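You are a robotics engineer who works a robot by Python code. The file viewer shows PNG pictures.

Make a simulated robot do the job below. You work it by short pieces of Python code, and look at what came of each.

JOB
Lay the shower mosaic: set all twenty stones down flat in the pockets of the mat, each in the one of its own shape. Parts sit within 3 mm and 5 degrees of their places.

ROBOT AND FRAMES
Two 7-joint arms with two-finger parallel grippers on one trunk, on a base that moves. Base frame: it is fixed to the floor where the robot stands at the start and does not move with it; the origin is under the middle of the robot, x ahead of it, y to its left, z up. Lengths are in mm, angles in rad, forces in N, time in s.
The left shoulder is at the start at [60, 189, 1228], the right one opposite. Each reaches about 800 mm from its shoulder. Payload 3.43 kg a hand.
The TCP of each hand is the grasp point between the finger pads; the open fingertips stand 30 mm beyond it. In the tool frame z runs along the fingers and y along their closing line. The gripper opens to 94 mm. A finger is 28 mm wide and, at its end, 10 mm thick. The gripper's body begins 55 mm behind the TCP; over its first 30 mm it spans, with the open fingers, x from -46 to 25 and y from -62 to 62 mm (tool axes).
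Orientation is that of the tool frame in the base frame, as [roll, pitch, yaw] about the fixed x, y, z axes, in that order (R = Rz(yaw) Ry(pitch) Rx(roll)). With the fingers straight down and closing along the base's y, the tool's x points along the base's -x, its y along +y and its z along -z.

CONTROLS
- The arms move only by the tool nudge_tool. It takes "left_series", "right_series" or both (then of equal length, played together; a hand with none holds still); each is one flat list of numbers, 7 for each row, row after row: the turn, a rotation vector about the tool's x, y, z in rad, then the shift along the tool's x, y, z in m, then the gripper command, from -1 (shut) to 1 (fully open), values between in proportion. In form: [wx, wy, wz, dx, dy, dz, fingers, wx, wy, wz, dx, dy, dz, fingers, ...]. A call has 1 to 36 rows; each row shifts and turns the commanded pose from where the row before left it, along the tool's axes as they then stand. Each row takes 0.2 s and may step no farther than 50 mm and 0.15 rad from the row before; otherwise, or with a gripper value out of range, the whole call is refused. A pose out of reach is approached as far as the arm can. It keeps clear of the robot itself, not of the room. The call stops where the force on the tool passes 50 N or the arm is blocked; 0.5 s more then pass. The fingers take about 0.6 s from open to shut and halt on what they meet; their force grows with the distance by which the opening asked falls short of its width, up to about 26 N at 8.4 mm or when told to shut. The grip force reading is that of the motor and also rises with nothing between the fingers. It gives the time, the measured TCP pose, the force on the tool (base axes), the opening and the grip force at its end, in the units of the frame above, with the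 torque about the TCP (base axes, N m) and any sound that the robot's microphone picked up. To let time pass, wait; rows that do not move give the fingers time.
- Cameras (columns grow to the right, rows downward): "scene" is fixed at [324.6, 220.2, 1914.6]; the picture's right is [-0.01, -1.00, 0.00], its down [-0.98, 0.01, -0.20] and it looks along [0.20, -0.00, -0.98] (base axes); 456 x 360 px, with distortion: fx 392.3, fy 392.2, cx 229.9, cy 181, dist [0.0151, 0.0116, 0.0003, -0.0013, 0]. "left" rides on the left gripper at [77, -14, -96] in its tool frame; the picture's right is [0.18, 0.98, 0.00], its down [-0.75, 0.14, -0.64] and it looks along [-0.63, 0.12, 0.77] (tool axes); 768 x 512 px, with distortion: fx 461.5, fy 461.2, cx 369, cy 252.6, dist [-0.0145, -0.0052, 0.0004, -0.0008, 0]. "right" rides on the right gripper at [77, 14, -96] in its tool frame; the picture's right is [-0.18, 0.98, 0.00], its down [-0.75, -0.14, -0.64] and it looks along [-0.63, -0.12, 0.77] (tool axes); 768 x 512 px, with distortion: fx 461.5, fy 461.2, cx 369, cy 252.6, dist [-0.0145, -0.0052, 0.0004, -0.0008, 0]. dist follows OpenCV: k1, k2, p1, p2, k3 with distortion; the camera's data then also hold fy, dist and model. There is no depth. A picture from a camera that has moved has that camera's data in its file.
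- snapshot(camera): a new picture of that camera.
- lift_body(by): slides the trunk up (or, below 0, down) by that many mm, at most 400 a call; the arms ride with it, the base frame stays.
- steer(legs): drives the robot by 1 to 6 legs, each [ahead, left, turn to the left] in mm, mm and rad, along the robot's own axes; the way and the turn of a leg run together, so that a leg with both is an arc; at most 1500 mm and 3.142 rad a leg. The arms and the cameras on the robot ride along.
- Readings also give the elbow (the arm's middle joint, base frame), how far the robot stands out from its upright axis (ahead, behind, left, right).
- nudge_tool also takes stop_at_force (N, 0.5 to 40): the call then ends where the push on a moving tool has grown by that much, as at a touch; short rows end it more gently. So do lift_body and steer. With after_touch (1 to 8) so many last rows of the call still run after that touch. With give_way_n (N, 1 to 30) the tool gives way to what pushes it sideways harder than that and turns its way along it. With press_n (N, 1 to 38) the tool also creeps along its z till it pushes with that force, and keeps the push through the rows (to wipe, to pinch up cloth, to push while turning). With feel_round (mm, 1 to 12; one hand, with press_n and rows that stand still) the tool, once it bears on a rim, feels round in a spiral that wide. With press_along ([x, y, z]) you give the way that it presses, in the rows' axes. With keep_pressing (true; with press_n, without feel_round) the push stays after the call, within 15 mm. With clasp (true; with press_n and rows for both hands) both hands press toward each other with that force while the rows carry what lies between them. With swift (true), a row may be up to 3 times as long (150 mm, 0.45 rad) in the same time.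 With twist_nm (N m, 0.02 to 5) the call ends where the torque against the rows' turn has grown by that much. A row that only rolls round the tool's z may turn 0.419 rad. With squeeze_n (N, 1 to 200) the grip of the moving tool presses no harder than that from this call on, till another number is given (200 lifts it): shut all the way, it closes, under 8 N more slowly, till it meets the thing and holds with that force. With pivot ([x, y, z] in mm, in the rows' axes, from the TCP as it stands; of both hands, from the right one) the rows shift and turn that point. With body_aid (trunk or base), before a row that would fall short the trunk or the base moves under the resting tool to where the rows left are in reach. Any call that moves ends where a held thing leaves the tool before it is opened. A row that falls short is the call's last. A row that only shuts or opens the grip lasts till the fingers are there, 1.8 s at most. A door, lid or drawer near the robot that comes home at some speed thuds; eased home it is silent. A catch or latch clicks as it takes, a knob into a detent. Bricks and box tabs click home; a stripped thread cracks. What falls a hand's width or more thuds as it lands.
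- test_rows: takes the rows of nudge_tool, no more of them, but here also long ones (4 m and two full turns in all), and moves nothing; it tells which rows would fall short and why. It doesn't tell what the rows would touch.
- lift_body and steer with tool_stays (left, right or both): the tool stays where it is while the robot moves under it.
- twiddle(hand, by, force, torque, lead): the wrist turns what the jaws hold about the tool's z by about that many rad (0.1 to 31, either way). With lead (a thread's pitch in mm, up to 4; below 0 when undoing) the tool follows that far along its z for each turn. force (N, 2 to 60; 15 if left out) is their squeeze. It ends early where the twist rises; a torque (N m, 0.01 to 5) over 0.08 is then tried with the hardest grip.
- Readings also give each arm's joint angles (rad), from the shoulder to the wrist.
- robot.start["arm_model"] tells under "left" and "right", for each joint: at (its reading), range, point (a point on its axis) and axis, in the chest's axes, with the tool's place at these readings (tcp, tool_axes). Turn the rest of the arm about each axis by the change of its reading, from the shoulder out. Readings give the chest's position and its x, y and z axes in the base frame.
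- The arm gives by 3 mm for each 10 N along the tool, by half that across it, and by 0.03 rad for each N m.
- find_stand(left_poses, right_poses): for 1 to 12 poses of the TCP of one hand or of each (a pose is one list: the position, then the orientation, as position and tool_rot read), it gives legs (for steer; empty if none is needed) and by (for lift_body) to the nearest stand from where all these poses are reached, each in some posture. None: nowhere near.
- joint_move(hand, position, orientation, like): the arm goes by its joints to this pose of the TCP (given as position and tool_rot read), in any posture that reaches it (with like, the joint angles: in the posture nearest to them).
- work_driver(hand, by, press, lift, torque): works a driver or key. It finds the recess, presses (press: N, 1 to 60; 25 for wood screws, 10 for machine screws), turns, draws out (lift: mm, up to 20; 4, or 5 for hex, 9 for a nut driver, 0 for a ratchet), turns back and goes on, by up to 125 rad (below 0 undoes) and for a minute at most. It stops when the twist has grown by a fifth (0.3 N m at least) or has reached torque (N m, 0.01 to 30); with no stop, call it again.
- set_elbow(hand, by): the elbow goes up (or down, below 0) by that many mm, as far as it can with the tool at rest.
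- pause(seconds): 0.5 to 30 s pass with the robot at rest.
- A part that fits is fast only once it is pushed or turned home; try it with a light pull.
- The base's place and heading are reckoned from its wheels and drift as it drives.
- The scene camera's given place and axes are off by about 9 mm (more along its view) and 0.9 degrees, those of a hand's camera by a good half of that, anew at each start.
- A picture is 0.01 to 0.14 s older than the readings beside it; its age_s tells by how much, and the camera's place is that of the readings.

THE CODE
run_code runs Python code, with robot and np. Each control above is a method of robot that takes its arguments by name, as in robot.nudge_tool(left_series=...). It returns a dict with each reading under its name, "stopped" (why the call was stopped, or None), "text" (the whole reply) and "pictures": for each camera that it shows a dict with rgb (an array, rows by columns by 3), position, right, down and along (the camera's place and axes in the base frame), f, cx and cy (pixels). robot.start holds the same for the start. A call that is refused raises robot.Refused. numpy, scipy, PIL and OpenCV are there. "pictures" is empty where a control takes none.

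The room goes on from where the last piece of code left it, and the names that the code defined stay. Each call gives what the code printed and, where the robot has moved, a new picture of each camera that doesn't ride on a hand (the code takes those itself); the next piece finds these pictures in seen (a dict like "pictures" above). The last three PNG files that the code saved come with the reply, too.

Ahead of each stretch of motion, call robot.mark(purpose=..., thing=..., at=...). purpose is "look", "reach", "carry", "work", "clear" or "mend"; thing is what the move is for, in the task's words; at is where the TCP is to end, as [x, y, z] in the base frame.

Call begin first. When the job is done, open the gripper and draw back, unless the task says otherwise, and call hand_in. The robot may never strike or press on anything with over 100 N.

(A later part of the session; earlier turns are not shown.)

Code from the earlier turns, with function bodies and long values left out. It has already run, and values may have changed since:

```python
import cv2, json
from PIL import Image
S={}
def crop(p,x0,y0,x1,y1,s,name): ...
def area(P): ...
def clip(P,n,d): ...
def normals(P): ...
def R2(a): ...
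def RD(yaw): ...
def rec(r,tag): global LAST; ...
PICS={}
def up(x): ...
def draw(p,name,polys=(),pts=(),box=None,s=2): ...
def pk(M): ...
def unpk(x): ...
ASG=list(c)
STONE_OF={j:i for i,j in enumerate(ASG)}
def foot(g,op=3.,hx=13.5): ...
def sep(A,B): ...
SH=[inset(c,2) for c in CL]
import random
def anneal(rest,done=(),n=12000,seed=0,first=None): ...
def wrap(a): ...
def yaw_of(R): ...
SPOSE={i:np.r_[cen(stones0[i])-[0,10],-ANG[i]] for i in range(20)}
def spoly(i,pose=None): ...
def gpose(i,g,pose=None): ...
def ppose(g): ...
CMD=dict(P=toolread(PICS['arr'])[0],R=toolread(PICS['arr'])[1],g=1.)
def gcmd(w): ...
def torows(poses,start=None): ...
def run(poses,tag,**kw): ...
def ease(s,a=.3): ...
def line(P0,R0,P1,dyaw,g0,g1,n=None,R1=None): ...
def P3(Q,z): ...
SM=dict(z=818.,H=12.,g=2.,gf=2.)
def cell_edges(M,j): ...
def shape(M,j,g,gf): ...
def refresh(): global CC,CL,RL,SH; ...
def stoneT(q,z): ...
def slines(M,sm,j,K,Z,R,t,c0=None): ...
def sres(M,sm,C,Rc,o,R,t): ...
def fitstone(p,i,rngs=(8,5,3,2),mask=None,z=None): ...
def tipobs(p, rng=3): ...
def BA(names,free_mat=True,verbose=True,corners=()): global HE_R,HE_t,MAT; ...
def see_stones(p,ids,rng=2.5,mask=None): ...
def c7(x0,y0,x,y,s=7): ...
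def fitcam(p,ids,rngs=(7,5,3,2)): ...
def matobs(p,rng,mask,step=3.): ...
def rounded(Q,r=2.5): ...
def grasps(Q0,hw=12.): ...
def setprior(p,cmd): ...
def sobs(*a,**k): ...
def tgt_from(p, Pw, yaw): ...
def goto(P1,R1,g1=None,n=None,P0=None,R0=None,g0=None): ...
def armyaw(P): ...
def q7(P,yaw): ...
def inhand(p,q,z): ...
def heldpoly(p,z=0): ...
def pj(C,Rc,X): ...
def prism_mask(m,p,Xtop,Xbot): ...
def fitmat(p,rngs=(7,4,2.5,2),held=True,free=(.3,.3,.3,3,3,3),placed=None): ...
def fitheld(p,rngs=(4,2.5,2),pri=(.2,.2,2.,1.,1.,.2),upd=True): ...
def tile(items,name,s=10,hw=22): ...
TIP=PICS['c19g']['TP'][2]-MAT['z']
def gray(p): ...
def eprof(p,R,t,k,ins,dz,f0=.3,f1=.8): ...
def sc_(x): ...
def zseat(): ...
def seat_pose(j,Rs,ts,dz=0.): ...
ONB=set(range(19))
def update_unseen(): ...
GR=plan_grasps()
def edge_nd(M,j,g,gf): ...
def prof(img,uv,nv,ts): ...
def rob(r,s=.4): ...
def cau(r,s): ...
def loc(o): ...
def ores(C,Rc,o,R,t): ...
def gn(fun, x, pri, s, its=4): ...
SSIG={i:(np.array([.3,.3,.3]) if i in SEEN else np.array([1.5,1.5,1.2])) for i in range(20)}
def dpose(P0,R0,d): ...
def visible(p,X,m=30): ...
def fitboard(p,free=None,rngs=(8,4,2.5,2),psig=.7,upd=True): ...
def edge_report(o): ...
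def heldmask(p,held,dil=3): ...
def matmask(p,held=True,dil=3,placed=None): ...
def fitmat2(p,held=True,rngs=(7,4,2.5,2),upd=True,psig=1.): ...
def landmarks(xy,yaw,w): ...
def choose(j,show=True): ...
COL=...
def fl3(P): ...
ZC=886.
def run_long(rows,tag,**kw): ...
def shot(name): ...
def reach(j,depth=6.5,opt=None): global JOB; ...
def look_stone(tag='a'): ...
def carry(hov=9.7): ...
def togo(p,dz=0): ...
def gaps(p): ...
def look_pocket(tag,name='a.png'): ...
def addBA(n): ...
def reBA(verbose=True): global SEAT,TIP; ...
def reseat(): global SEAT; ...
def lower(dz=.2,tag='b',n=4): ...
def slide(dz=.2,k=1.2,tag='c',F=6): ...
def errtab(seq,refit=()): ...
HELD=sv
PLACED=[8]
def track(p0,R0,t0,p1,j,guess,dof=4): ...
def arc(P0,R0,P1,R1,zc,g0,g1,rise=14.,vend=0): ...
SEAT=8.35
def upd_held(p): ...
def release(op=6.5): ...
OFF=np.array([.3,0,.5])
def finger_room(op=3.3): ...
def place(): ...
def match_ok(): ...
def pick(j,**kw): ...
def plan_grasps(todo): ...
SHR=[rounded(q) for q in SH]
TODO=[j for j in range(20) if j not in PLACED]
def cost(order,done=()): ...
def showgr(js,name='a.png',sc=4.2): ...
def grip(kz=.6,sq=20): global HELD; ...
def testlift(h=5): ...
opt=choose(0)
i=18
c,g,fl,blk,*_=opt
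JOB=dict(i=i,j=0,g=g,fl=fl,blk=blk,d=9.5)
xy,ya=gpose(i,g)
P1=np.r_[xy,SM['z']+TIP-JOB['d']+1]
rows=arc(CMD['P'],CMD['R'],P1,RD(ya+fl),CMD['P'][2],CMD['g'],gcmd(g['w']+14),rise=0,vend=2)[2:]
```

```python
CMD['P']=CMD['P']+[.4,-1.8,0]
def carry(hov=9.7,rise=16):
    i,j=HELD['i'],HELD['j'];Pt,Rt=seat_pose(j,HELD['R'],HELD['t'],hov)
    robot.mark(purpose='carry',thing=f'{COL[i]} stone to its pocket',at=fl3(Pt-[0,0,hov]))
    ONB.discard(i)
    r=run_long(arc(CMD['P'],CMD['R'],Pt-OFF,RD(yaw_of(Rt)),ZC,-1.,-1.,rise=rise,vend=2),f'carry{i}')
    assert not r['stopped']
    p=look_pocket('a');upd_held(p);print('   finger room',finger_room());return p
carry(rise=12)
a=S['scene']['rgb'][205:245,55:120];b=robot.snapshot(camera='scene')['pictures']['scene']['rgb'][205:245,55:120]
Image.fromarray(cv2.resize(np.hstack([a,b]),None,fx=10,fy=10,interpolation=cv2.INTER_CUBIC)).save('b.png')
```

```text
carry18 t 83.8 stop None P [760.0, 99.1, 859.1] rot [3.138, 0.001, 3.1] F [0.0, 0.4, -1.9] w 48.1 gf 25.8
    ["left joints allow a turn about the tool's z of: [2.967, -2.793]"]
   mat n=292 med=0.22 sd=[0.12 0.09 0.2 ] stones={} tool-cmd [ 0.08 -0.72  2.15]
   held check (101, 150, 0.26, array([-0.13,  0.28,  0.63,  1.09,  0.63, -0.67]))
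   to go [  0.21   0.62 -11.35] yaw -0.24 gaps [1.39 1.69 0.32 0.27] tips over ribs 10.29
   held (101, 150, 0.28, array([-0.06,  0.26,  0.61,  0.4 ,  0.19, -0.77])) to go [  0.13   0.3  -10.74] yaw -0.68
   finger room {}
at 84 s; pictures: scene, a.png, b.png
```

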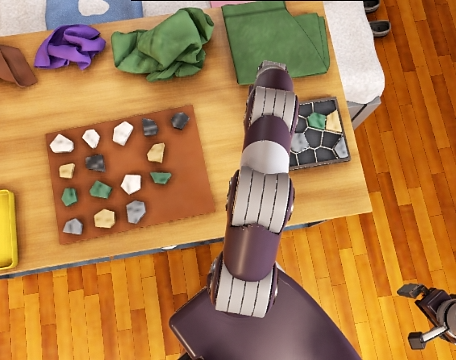

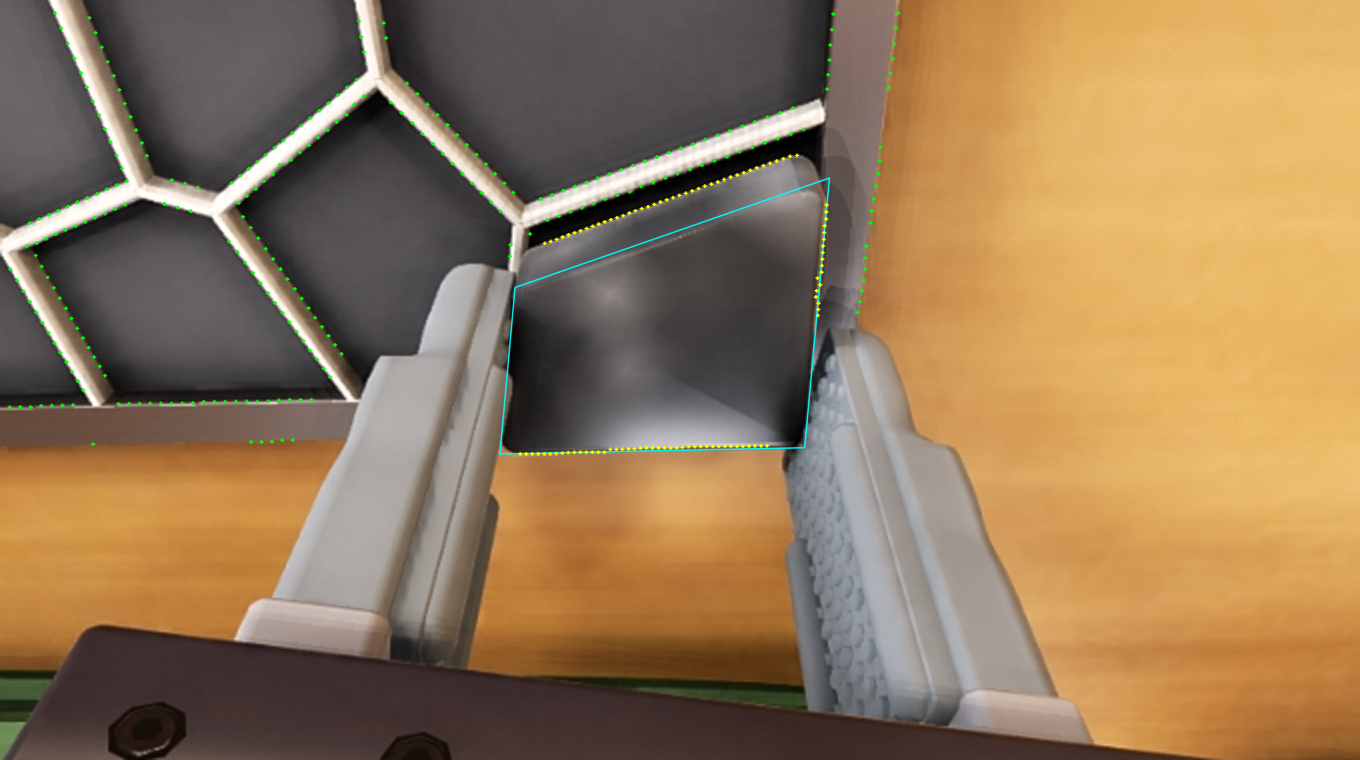

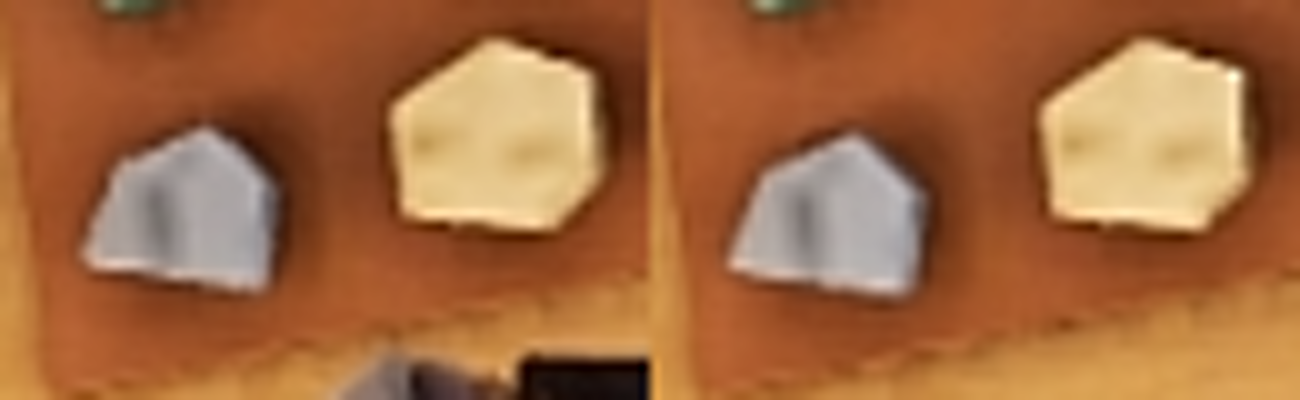

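```python
def dz_target(): return max(-.2,TIP-HELD['t'][2]-SEAT+.1)
def is_down(): 
    h=-togo(JOB['p'])[0][2];return h<min(max(dz_target(),0)+1.6,3.2)
def place():
    fr=finger_room();assert all(v>.3 for v in fr.values()),fr
    r=lower(dz=dz_target())
    if not is_down(): print('HIGH');return False
    return release(op=7)
ok=place();print(ok)
```

```text
set18 t 84.9 stop None P [760.3, 100.7, 848.1] rot [3.137, 0.0, 3.085] F [-0.2, 0.2, -0.9] w 48.1 gf 25.5
    ["left joints allow a turn about the tool's z of: [2.967, -2.793]"]
   mat n=310 med=0.24 sd=[0.12 0.09 0.2 ] stones={} tool-cmd [-0.11 -0.29  2.46]
   held check (101, 150, 0.11, array([ 0.4 , -0.31, -0.93, -0.55, -0.77,  0.34]))
   to go [ 0.23 -0.43 -0.88] yaw 0.11 gaps [1.36 0.68 0.85 1.29] tips over ribs 0.42
rel18 t 85.5 stop None P [760.5, 100.6, 847.9] rot [3.137, -0.002, 3.085] F [-0.3, 0.1, 0.0] w 55.1 gf 0.0
    ["left joints allow a turn about the tool's z of: [2.967, -2.793]"]
   mat n=295 med=0.30 sd=[0.12 0.09 0.2 ] stones={0: (45, 0.2)} tool-cmd [ 0.13 -0.31  2.18]
   stone moved [ 0.07  0.11 -1.    0.02] corr {0: 1.0, 1: 0.99, 2: 1.0} top over seat -0.12 off centre [-0.16  0.56] [0.04 0.4 ] turn -0.1
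True
at 86 s; pictures: scene, b.png, c.png
```

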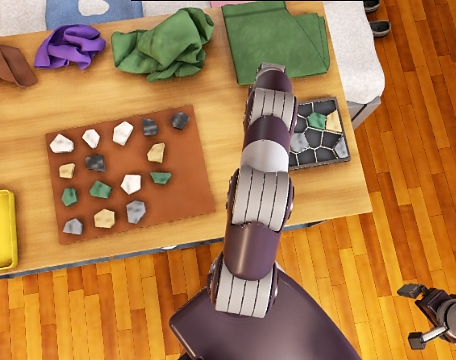

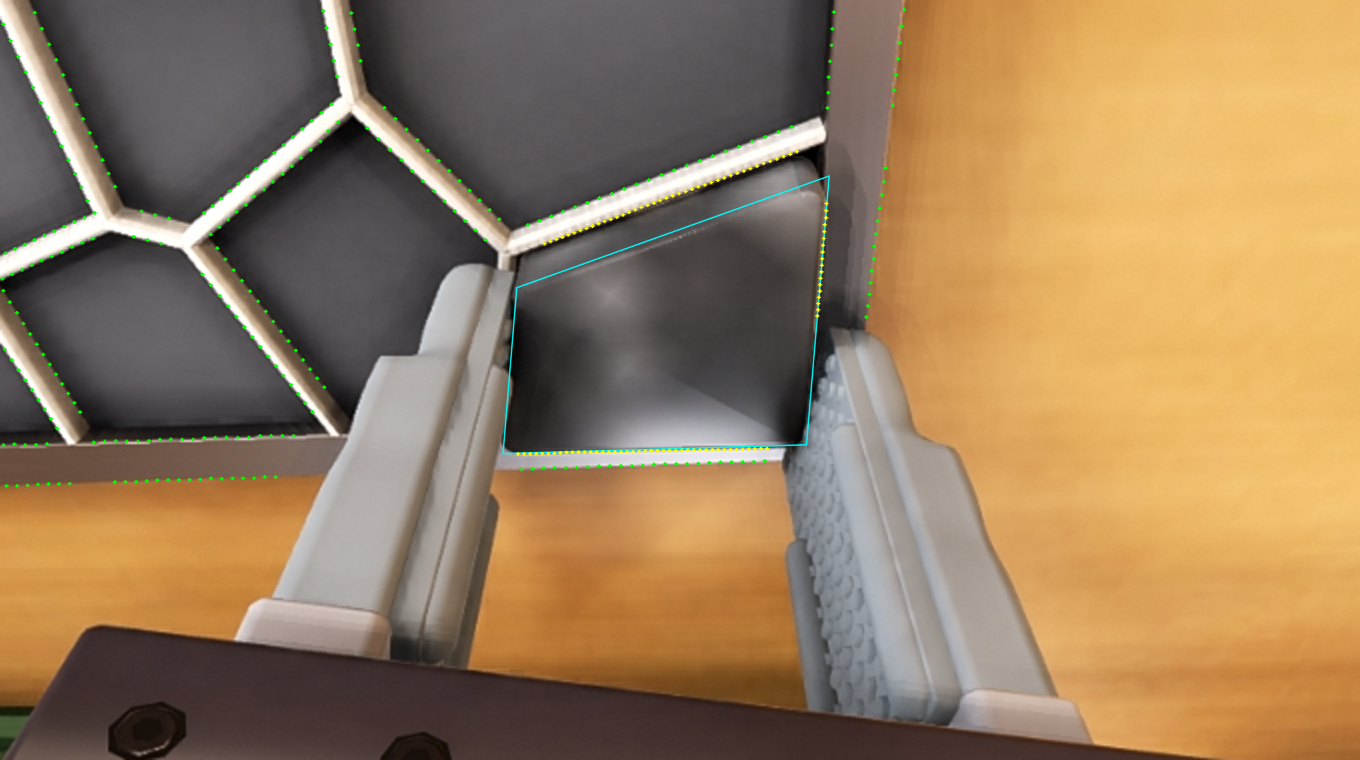

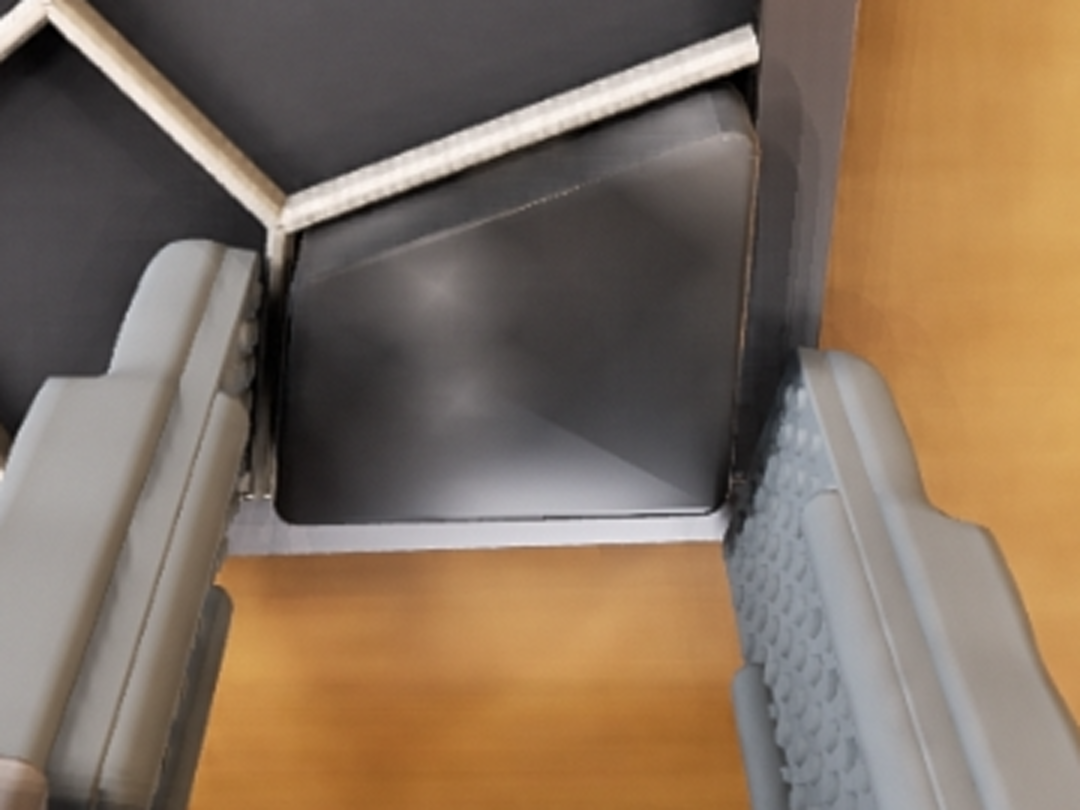

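```python
def plan_grasps(todo):
    for j in todo:
        gs=grasps(SH[j]);keep={};N=normals(SH[j])
        for g in gs:
            par=np.degrees(np.arccos(np.clip(-(N@g['n']).min(),-1,1)))<5.5 and g['span']>8
            b=min(g['mg']+(3 if par else 0),g['inp']+1+(3 if par else 0),9)+min(g['span'],12)*.1-.05*abs(g['s'])
            g['sf']=b-.25*max(0,abs(g['xc'])-4);g['sb']=b-.8*max(0,abs(g['xc'])-3)-.1*abs(g['xc']);g['score']=g['sf']
        best=max(g['sf'] for g in gs)
        for g in gs:
            if g['sf']<min(6.,best-.7): continue
            g['blk']=frozenset(k for k in range(20) if k!=j and np.linalg.norm(CC[k]-CC[j])<100 and min(sep(F,SHR[k]) for F in foot(g,op=3.5,hx=14))<1)
            for nm in('sf','sb'):
                key=(g['k'],g['blk'],nm)
                if key not in keep or keep[key][nm]<g[nm]: keep[key]=g
        GR[j]=list({id(g):g for g in keep.values()}.values())
def gcost(g,placed): return 1+.35*max(0,9.5-g['sb']) if g['blk']&placed else .25*max(0,9.5-g['sf'])
def cost(order,done=()):
    placed=set(done);c=0
    for j in order: c+=min(gcost(g,placed) for g in GR[j]);placed.add(j)
    pos={j:k for k,j in enumerate(order)}
    early=[pos[j] for j in (4,3,14) if j in pos];late=[pos[j] for j in (13,6,2) if j in pos]
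    if early and late and max(early)>min(late): c+=3+.1*(max(early)-min(late))
    return c
def describe(o_):
    pl=set(PLACED);out=[]
    for j in o_:
        g=min(GR[j],key=lambda g:gcost(g,pl));out.append(f"P{j}{'*' if g['blk']&pl else ''}(k{g['k']} s{g['s']:.0f} xc{g['xc']:.0f})");pl.add(j)
    return ' '.join(out)
ONB.add(15);SSIG[15]=np.array([1.5,1.5,1.5]);SPOSE[15][:2]+=[-1,1]
TODO=[j for j in range(20) if j not in PLACED];plan_grasps(TODO)
for seed in range(4):
    c_,o_=anneal(TODO,done=PLACED,n=5000,seed=seed);print(round(c_,2),o_,describe(o_))
```

```text
10.7 [3, 4, 1, 17, 18, 14, 2, 15, 6, 7, 13, 10, 11, 5, 16] P3(k4 s7 xc11) P4*(k1 s0 xc2) P1(k0 s1 xc3) P17(k3 s0 xc6) P18(k3 s-5 xc-7) P14*(k0 s6 xc-0) P2(k0 s0 xc3) P15(k0 s0 xc-2) P6(k5 s-4 xc-9) P7*(k4 s0 xc-1) P13*(k0 s-1 xc-6) P10(k0 s-7 xc-10) P11(k0 s-1 xc4) P5*(k0 s0 xc-2) P16*(k4 s4 xc7)
10.7 [3, 1, 15, 17, 18, 14, 4, 10, 2, 6, 11, 16, 13, 7, 5] P3(k4 s7 xc11) P1(k0 s1 xc3) P15(k0 s0 xc-2) P17(k3 s0 xc6) P18(k3 s-5 xc-7) P14*(k0 s6 xc-0) P4*(k1 s0 xc2) P10(k0 s-7 xc-10) P2(k0 s0 xc3) P6(k5 s-4 xc-9) P11(k0 s-1 xc4) P16*(k4 s4 xc7) P13*(k0 s-1 xc-6) P7*(k4 s0 xc-1) P5*(k0 s0 xc-2)
10.75 [3, 17, 15, 4, 10, 1, 18, 11, 14, 13, 2, 6, 16, 7, 5] P3(k4 s7 xc11) P17(k3 s0 xc6) P15(k0 s0 xc-2) P4*(k1 s0 xc2) P10(k0 s-7 xc-10) P1(k0 s1 xc3) P18(k3 s-5 xc-7) P11(k0 s-2 xc3) P14*(k0 s6 xc-0) P13*(k0 s-1 xc-6) P2(k0 s0 xc3) P6(k5 s0 xc-7) P16*(k4 s4 xc7) P7*(k4 s0 xc-1) P5*(k0 s0 xc-2)
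10.7 [15, 17, 3, 4, 18, 14, 1, 10, 13, 2, 6, 7, 11, 5, 16] P15(k0 s0 xc-2) P17(k3 s0 xc6) P3(k4 s7 xc11) P4*(k1 s0 xc2) P18(k3 s-5 xc-7) P14*(k0 s6 xc-0) P1(k0 s1 xc3) P10(k0 s-7 xc-10) P13*(k0 s-1 xc-6) P2(k0 s0 xc3) P6(k5 s-4 xc-9) P7*(k4 s0 xc-1) P11(k0 s-1 xc4) P5*(k0 s0 xc-2) P16*(k4 s4 xc7)
at 86 s; pictures: none, as the robot has not moved
```

```python
def choose(j,show=True):
    i=STONE_OF[j];opts=[];q0=q7(CMD['P'],yaw_of(CMD['R']))
    for g in GR[j]:
        blk=bool(g['blk']&set(PLACED));a,ya=gpose(i,g);b,yb=ppose(g);q=SPOSE[i]
        F=[(f-CC[j])@R2(q[2]).T+q[:2] for f in foot(g,op=7.5,hx=14)]
        clr=min([99]+[sep(f,spoly(k)) for f in F for k in ONB if k!=i and np.linalg.norm(SPOSE[k][:2]-q[:2])<135])
        for fl in(0,np.pi):
            qa,qb=q7(a,ya+fl),q7(b,yb+fl)
            if max(abs(qa),abs(qb))>2.85: continue
            t1=abs(qa-q0+wrap(armyaw(a)-armyaw(CMD['P'])));t2=abs(qb-qa+wrap(armyaw(b)-armyaw(a)))
            if max(t1,t2)>4.2: continue
            lm=landmarks(b,yb+fl,g['w'])
            c=3*gcost(g,set(PLACED))+.5*(max(t1,1.2)+max(t2,1.2))+.12*abs(qb)+(5+2-clr if clr<2 else 0)+max(0,50-lm)*.02
            opts.append((c,g,fl,blk,clr,qa,qb,t1,t2,lm))
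    opts.sort(key=lambda o:o[0])
    if show:
        for c,g,fl,blk,clr,qa,qb,t1,t2,lm in opts[:show+1]: print(f"  P{j} S{i} c={c:.2f} k={g['k']} s={g['s']} xc={g['xc']:.1f} mg={g['mg']:.0f} w={g['w']:.1f} blk={blk} clr={clr:.0f} q7={qa:.2f},{qb:.2f} turn={t1:.2f},{t2:.2f} lm={lm}")
    return opts[0]
def pick(j,depth=None,opt=None):
    opt=opt or choose(j);reach(j,depth or (7. if opt[3] else 9.),opt)
    if not match_ok(): print('CHECK MATCH');return False
    if not grip(sq=200): print('CHECK GRIP');return False
    return True
CMD['P']=CMD['P']+[0,0,.8]
if pick(17):
    Image.open('a.png').save('c.png');carry()
```

```text
P17 S11 c=2.55 k=3 s=0.0 xc=6.5 mg=6 w=51.6 blk=False clr=23 q7=-1.54,-2.48 turn=0.45,2.51 lm=101
  P17 S11 c=2.86 k=1 s=4.0 xc=-3.2 mg=5 w=51.4 blk=False clr=17 q7=-1.45,-2.40 turn=0.38,2.51 lm=95
reach11 t 90.2 stop None P [528.4, 558.9, 842.0] rot [3.141, 0.002, 2.634] F [0.5, -0.1, 0.1] w 65.8 gf 0.0
    ["left joints allow a turn about the tool's z of: [1.396, -4.538]"]
  tool-cmd [-0.76  0.72  0.08] sd [0.18 0.2  0.19] stone moved [ 0.4  -0.78 -0.06] edges {'0f': (-0.0, 25), '1': (-0.3, 19), '2': (0.1, 29), '3': (-1.8, 22), '4f': (0.5, 4)}
  grasp err (tool) [-1.74 -0.75  0.08] yaw -0.1 {0: (44, 0.2), 5: (75, 0.1), 6: (19, 0.3), 10: (54, 0.1), 11: (99, 0.2), 16: (22, 0.2), 17: (45, 0.4)}
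CHECK MATCH
at 90 s; pictures: scene, a.png
```

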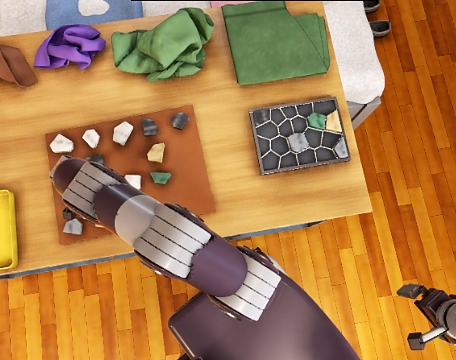

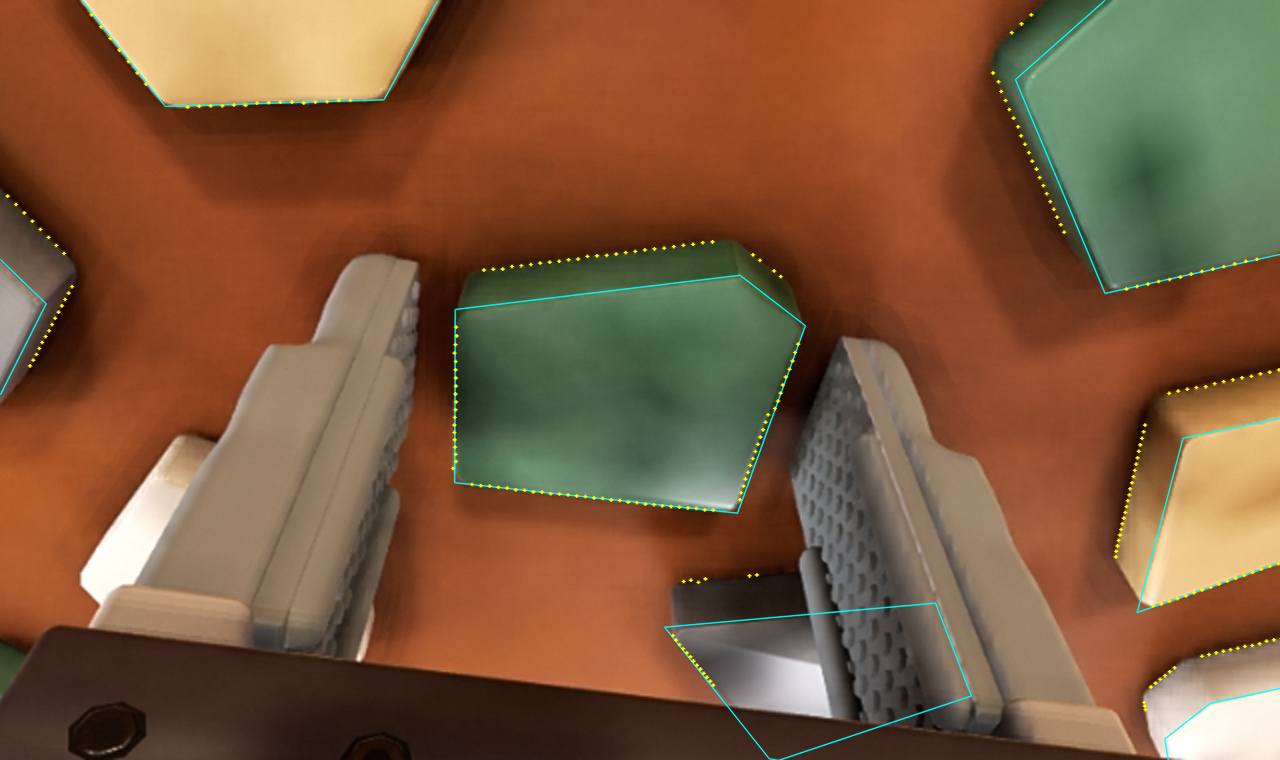

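```python
def match_ok():
    o=JOB['p']['bo'][JOB['i']];er=edge_report(o);v=sorted(abs(v[0]) for v in er.values() if v[1]>=8)
    return len(o['K'])>50 and len(v)>=3 and v[-1]<2.6 and v[-2]<1.2 and np.linalg.norm(JOB['e'][:2])<4.5 and abs(JOB['e'][2])<2.5 and not LAST['stopped']
if grip(sq=200): carry()
```

```text
grip11 t 91.3 stop None P [530.1, 559.2, 842.4] rot [-3.141, 0.0, 2.634] F [0.7, 0.5, 0.7] w 51.1 gf 25.7
    ["left joints allow a turn about the tool's z of: [1.396, -4.538]"]
  tool-cmd [-0.77  0.86 -0.64] sd [0.16 0.15 0.17] stone moved [ 0.52 -0.56 -0.02] edges {'0f': (0.1, 24), '2': (0.0, 29), '4f': (1.7, 3)}
  depth 9.69 w expected 51.6 in hand [-0.78  1.11 23.14] free fit (89, 149, 0.07, array([ 0.44,  0.56, -0.47, -0.4 , -0.25, -0.26]))
carry11 t 96.5 stop None P [632.7, -29.6, 858.2] rot [3.141, -0.004, 0.125] F [1.7, 0.1, 0.8] w 51.1 gf 25.8
    ["left joints allow a turn about the tool's z of: [0.524, -5.411]"]
   mat n=357 med=0.30 sd=[0.07 0.07 0.09] stones={12: (22, 1.1), 19: (39, 0.9)} tool-cmd [ 2.46 -0.43  1.35]
   held check (81, 149, 0.19, array([ 0.45,  0.28, -0.39, -0.43, -0.56, -0.21]))
   to go [ -2.3    0.42 -10.55] yaw -0.21 gaps [-1.14  1.72  3.39  0.14 -1.52] tips over ribs 9.21
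   held (82, 149, 0.22, array([ 0.4 ,  0.24, -0.37, -0.15, -0.2 , -0.03])) to go [ -2.73   0.61 -10.92] yaw -0.23
   finger room {(-1, 12): 1.5}
at 97 s; pictures: scene, b.png, a.png
```

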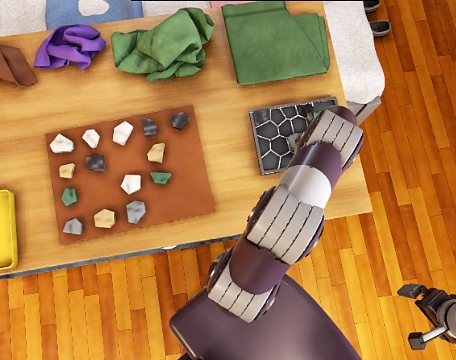

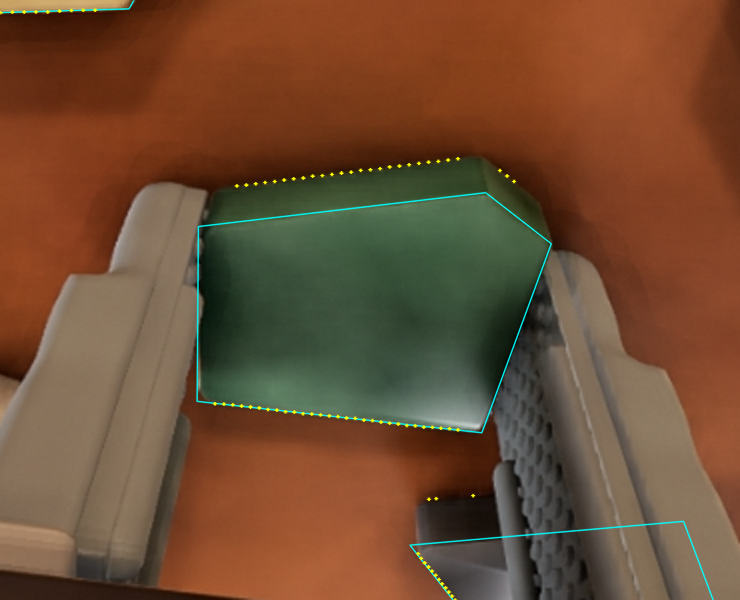

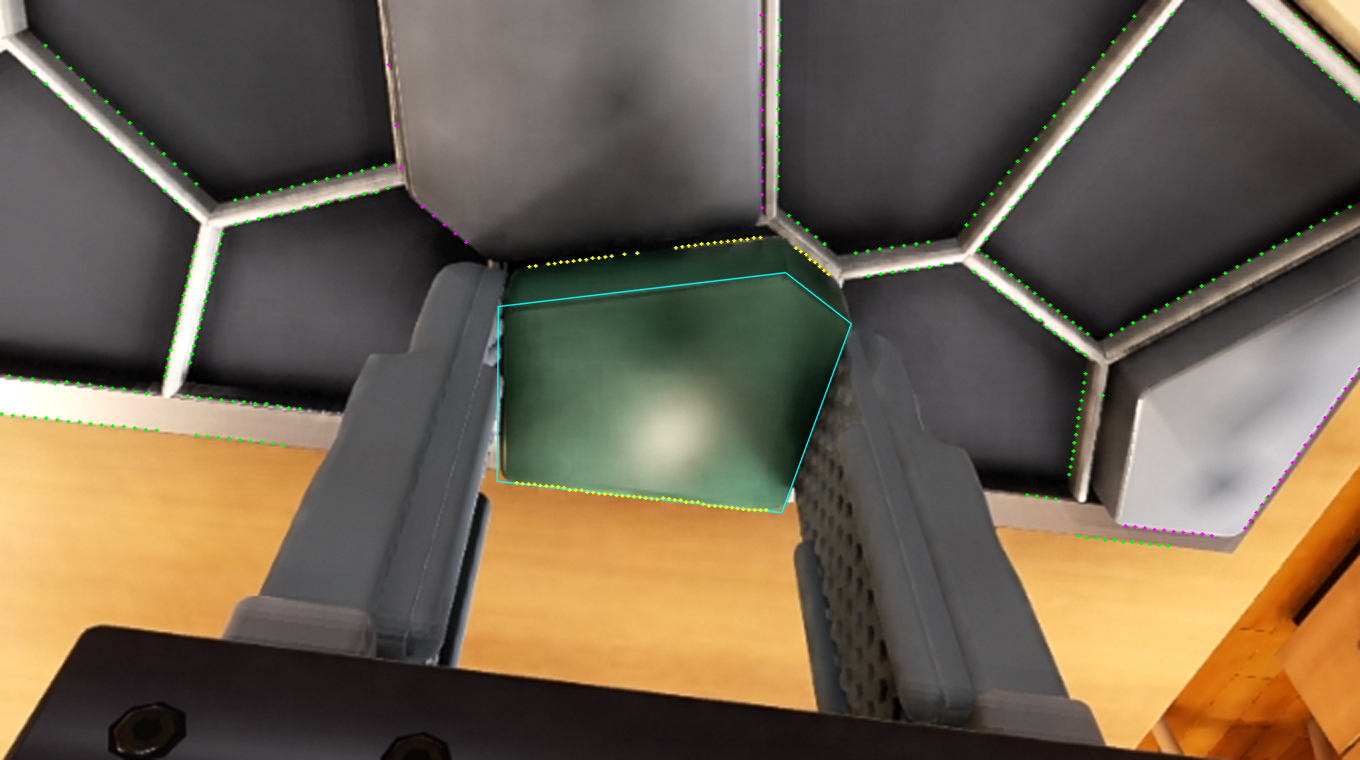

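```python
def midy(j,R,t):
    L=(P3(SHR[j]-CC[j],0)@R.T+t)[:,:2];Z=clip(clip(L,np.array([1.,0]),12.5),np.array([-1.,0]),12.5)
    return (Z[:,1].max()+Z[:,1].min())/2,np.ptp(Z[:,1])
for i,n in [(19,'s19c'),(9,'s9g'),(14,'s14g'),(7,'s7g'),(15,'s15g'),(18,'s18g'),(11,'s11g')]:
    p=PICS[n];R,t=inhand(p,p['bo'][i]['pose'],SM['z']);m,w=midy(ASG[i],R,t);print(i,'mid %.2f width %.2f read %.1f'%(m,w,p['w']))
for n in ['c9a','c14b','c7b','c18b']:
    j,R,t=PICS[n]['held'];print(n,np.round(midy(j,R,t),2))
print('now',midy(17,HELD['R'],HELD['t']))
crop(JOB['p'],260,110,480,270,7,'a.png');crop(PICS['s11g'],260,110,480,270,7,'b.png')
```

```text
19 mid -0.10 width 56.77 read 56.2
9 mid 0.05 width 52.45 read 52.4
14 mid 0.39 width 35.23 read 34.8
7 mid 0.62 width 62.99 read 62.7
15 mid 0.44 width 47.27 read 46.4
18 mid 0.50 width 49.08 read 48.1
11 mid -0.30 width 51.57 read 51.1
c9a [ 0.03 52.45]
c14b [ 0.01 35.15]
c7b [ 0.72 62.99]
c18b [ 0.8  49.21]
now (np.float64(-0.06696184533306493), np.float64(51.563430136108444))
at 97 s; pictures: a.png, b.png
```

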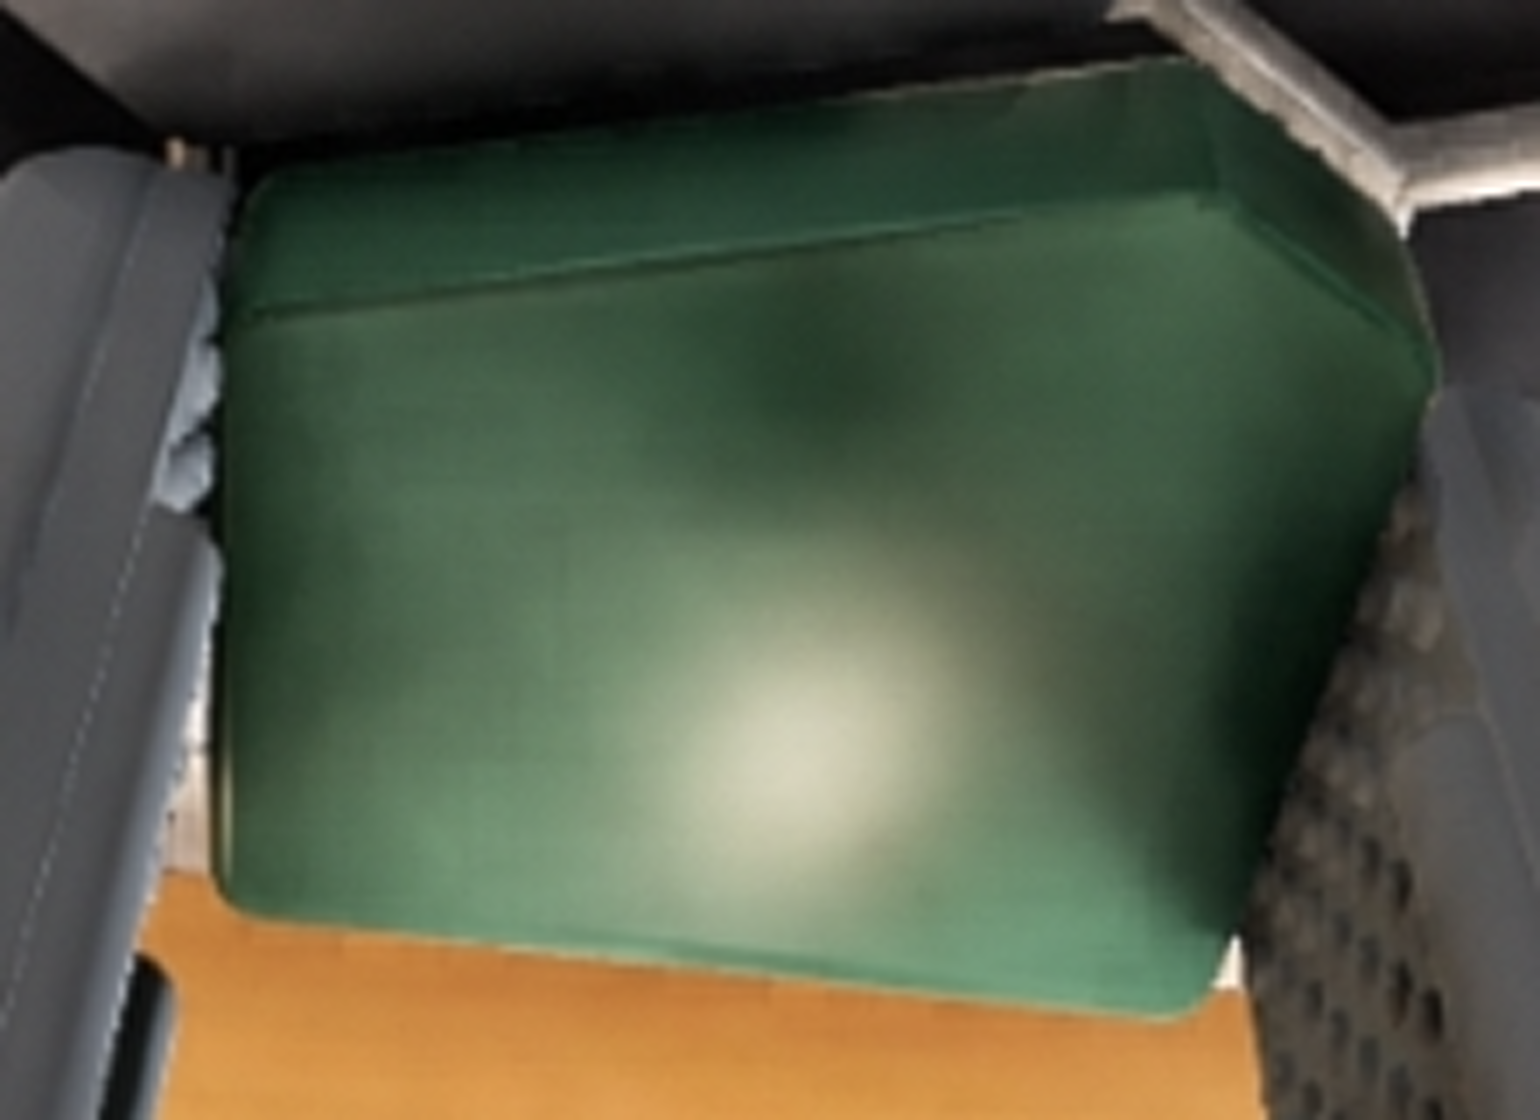

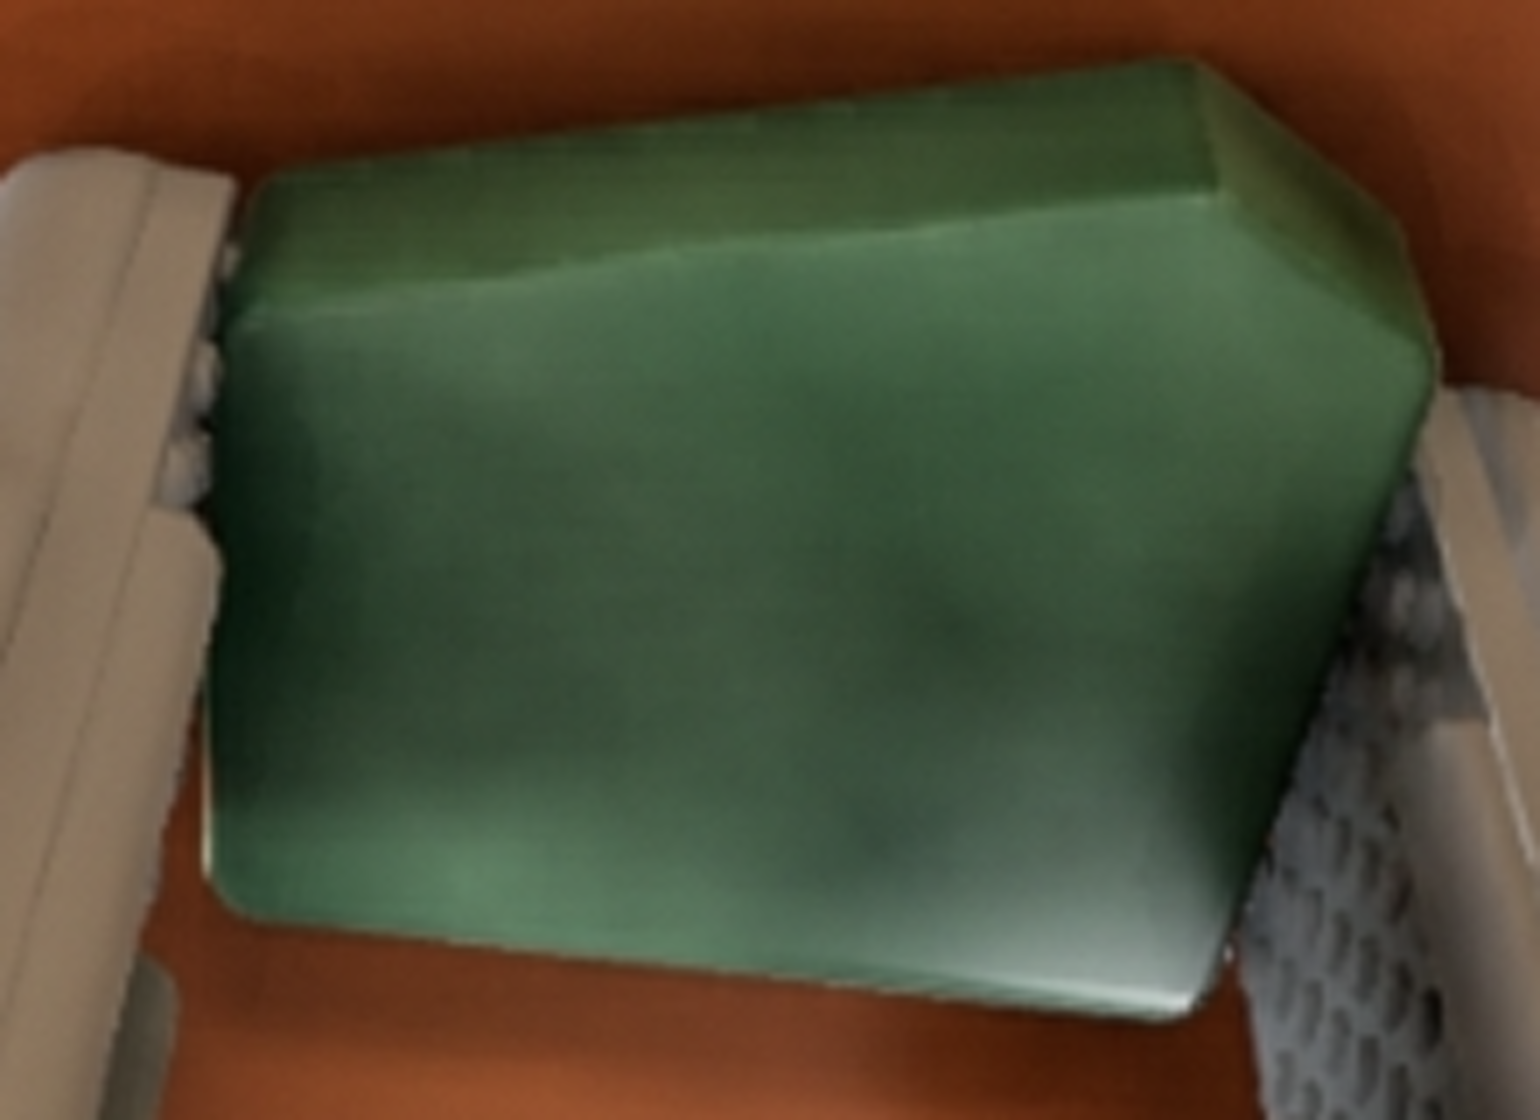

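```python
def centre_prior(k=.5):
    m,w=midy(HELD['j'],HELD['R'],HELD['t']);side=(HELD['R'][:2,:2]@JOB['g']['n'])[1];want=.1 if side>0 else .6
    HELD['t']=HELD['t']+[0,k*(want-m),0];return round(m,2),want
def lower(dz=.2,tag='b',F=4):
    p=JOB['p'];e,ey=togo(p,dz);P0=CMD['P'].copy();R1=RD(yaw_of(CMD['R'])+ey)
    fr=[.2,.5,.8,1.] if np.linalg.norm(e[:2])<1.5 else [0,.2,.5,.8,1.]
    rows=[(np.r_[P0[:2]+e[:2],P0[2]+e[2]*f],R1,-1.) for f in fr];off=p['TP'][2]-P0[2]
    r=run(rows,f"set{HELD['i']}",stop_at_force=F)
    if r['stopped']: CMD['P'][2]=r['left_position'][2]-.5
    q=look_pocket(tag,'b.png')
    if r['stopped']: CMD['P'][2]=q['TP'][2]-.8
    return r
def carry(hov=None,rise=16):
    i,j=HELD['i'],HELD['j'];dep=TIP-HELD['t'][2];fr=finger_room()
    hov=hov or (max(9.7,dep+3.5) if fr else 9.7)
    Pt,Rt=seat_pose(j,HELD['R'],HELD['t'],hov)
    robot.mark(purpose='carry',thing=f'{COL[i]} stone to its pocket',at=fl3(Pt-[0,0,hov]))
    ONB.discard(i)
    r=run_long(arc(CMD['P'],CMD['R'],Pt-OFF,RD(yaw_of(Rt)),ZC,-1.,-1.,rise=rise,vend=2),f'carry{i}')
    assert not r['stopped']
    p=look_pocket('a');upd_held(p);print('   mid',centre_prior(),'finger room',finger_room(),'to go',togo(p)[0]);return p
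print(centre_prior(.7));ok=place();print(ok)
```

```text
(np.float64(-0.07), 0.1)
set11 t 97.8 stop None P [628.5, -28.6, 848.8] rot [-3.14, -0.004, 0.117] F [-0.2, 0.2, 0.8] w 51.1 gf 26.3
    ["left joints allow a turn about the tool's z of: [0.524, -5.411]"]
   mat n=342 med=0.28 sd=[0.06 0.06 0.09] stones={12: (17, 2.0), 19: (33, 0.8)} tool-cmd [ 2.55 -1.04  1.42]
   held check (89, 149, 0.13, array([-0.59,  1.77,  0.74, -0.37,  0.79, -0.58]))
   to go [-0.03  0.59 -1.87] yaw 0.25 gaps [1.02 1.42 1.06 0.23 0.66] tips over ribs 0.17
rel11 t 98.4 stop None P [628.6, -28.2, 848.5] rot [-3.138, 0.001, 0.117] F [-1.7, 0.2, 0.5] w 58.2 gf 0.5
    ["left joints allow a turn about the tool's z of: [0.524, -5.411]"]
   mat n=340 med=0.28 sd=[0.06 0.06 0.09] stones={12: (43, 2.0), 19: (32, 0.8), 17: (38, 0.2)} tool-cmd [ 2.07 -0.35  0.69]
   stone moved [-0.04  0.17 -1.18  0.38] corr {0: 0.89, 2: 0.83, 4: 0.98} top over seat 0.69 off centre [-0.02 -0.42] [-0.34 -0.99] turn 0.5
True
at 98 s; pictures: scene, b.png, c.png
```

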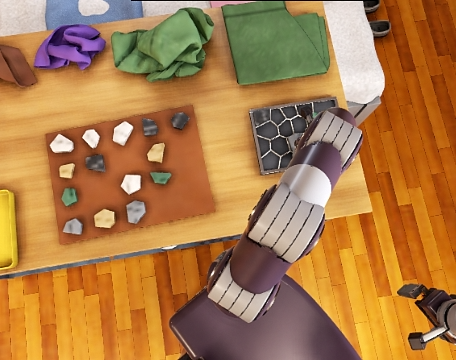

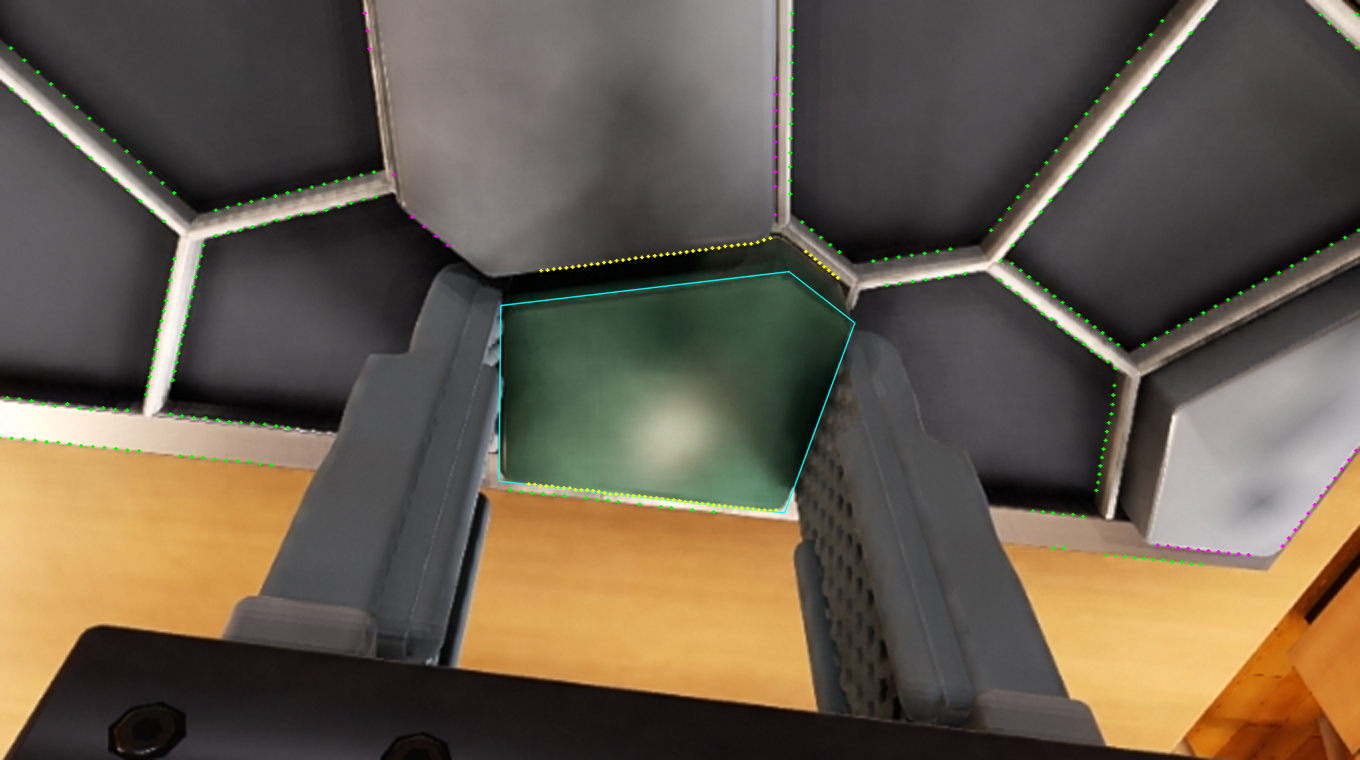

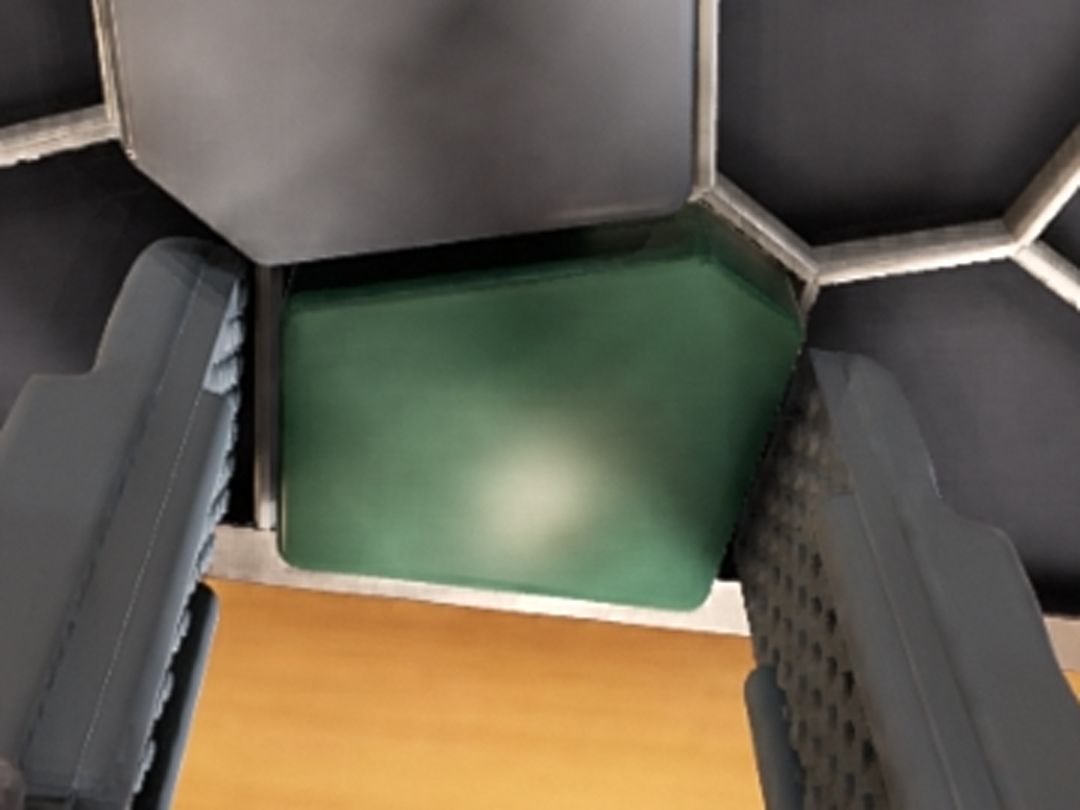

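```python
def reach(j,depth=6.5,opt=None):
    global JOB,PRE
    c,g,fl,blk,*_=opt or choose(j);i=STONE_OF[j];JOB=dict(i=i,j=j,g=g,fl=fl,blk=blk,d=depth)
    xy,ya=gpose(i,g);P1=np.r_[xy,SM['z']+TIP-depth]-OFFB;P0=CMD['P']+PRE
    rows=([(P0,CMD['R'],CMD['g'])] if np.any(PRE) else [])+arc(P0,CMD['R'],P1,RD(ya+fl),ZC,CMD['g'],gcmd(g['w']+14),rise=16,vend=2);PRE=np.zeros(3)
    robot.mark(purpose='reach',thing=f'{COL[i]} stone',at=fl3(P1))
    run_long(rows,f'reach{i}');return look_stone()
OFFB=np.array([0,.5,-.3]);PRE=np.array([-1.5,0,0]);OFF=np.array([.8,-.3,1.])
if pick(18):
    Image.open('a.png').save('c.png');carry()
```

```text
P18 S8 c=2.97 k=3 s=-5.0 xc=-7.1 mg=10 w=42.6 blk=False clr=36 q7=-0.75,-0.77 turn=2.88,1.26 lm=68
  P18 S8 c=9.95 k=4 s=-5.0 xc=-7.5 mg=9 w=54.7 blk=True clr=11 q7=-1.98,-2.00 turn=1.63,1.26 lm=39
reach8 t 104.6 stop None P [636.1, 410.8, 843.3] rot [3.14, -0.001, 3.001] F [0.5, 0.5, 0.3] w 57.0 gf 0.1
    ["left joints allow a turn about the tool's z of: [2.269, -3.665]"]
  tool-cmd [-1.08 -0.21 -0.42] sd [0.2  0.19 0.22] stone moved [ 0.04 -0.    0.07] edges {'0': (-0.1, 19), '1': (0.5, 9), '2f': (-0.5, 21), '3': (0.1, 35), '4': (0.1, 16)}
  grasp err (tool) [-1.01  0.85 -0.12] yaw 0.1 {1: (19, 0.1), 2: (52, 0.0), 3: (21, 0.2), 8: (100, 0.2), 13: (23, 0.1)}
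grip8 t 105.7 stop None P [636.2, 410.6, 843.1] rot [-3.141, 0.003, 3.008] F [0.5, -0.1, 0.2] w 42.4 gf 26.1
    ["left joints allow a turn about the tool's z of: [2.269, -3.665]"]
  tool-cmd [-0.96  0.38 -0.21] sd [0.29 0.38 0.34] stone moved [0.79 0.49 0.02] edges {'0': (-0.0, 14), '1': (2.1, 1), '2f': (0.0, 21), '4': (-0.0, 15)}
  depth 8.82 w expected 42.6 in hand [-5.57 -3.3  24.01] free fit (78, 150, 0.15, array([-0.22,  0.17,  0.54, -0.06, -1.08,  0.36]))
carry8 t 110.4 stop None P [641.0, -76.3, 857.0] rot [3.139, 0.0, 1.75] F [0.5, -0.2, -1.2] w 42.4 gf 26.0
    ["left joints allow a turn about the tool's z of: [2.094, -3.665]"]
   mat n=229 med=0.31 sd=[0.14 0.11 0.18] stones={8: (45, 0.2), 12: (29, 1.9), 19: (28, 0.6), 9: (18, 0.2), 17: (28, 0.3)} tool-cmd [2.27 1.13 0.68]
   held check (77, 150, 0.17, array([ 1.32,  0.2 , -0.98, -0.12, -2.09,  0.58]))
   to go [-1.54 -1.52 -9.35] yaw -0.30 gaps [-0.29 -1.24 -0.53  2.92  1.39] tips over ribs 8.89
   (held fit not used)
   held (75, 150, 0.25, array([ 1.2 ,  0.29, -0.9 ,  0.08, -0.88, -0.25])) to go [-1.54 -1.52 -9.35] yaw -0.30
   mid (np.float64(-0.03), 0.6) finger room {} to go [-1.86 -1.57 -9.35]
at 110 s; pictures: scene, b.png, c.png, a.png
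```

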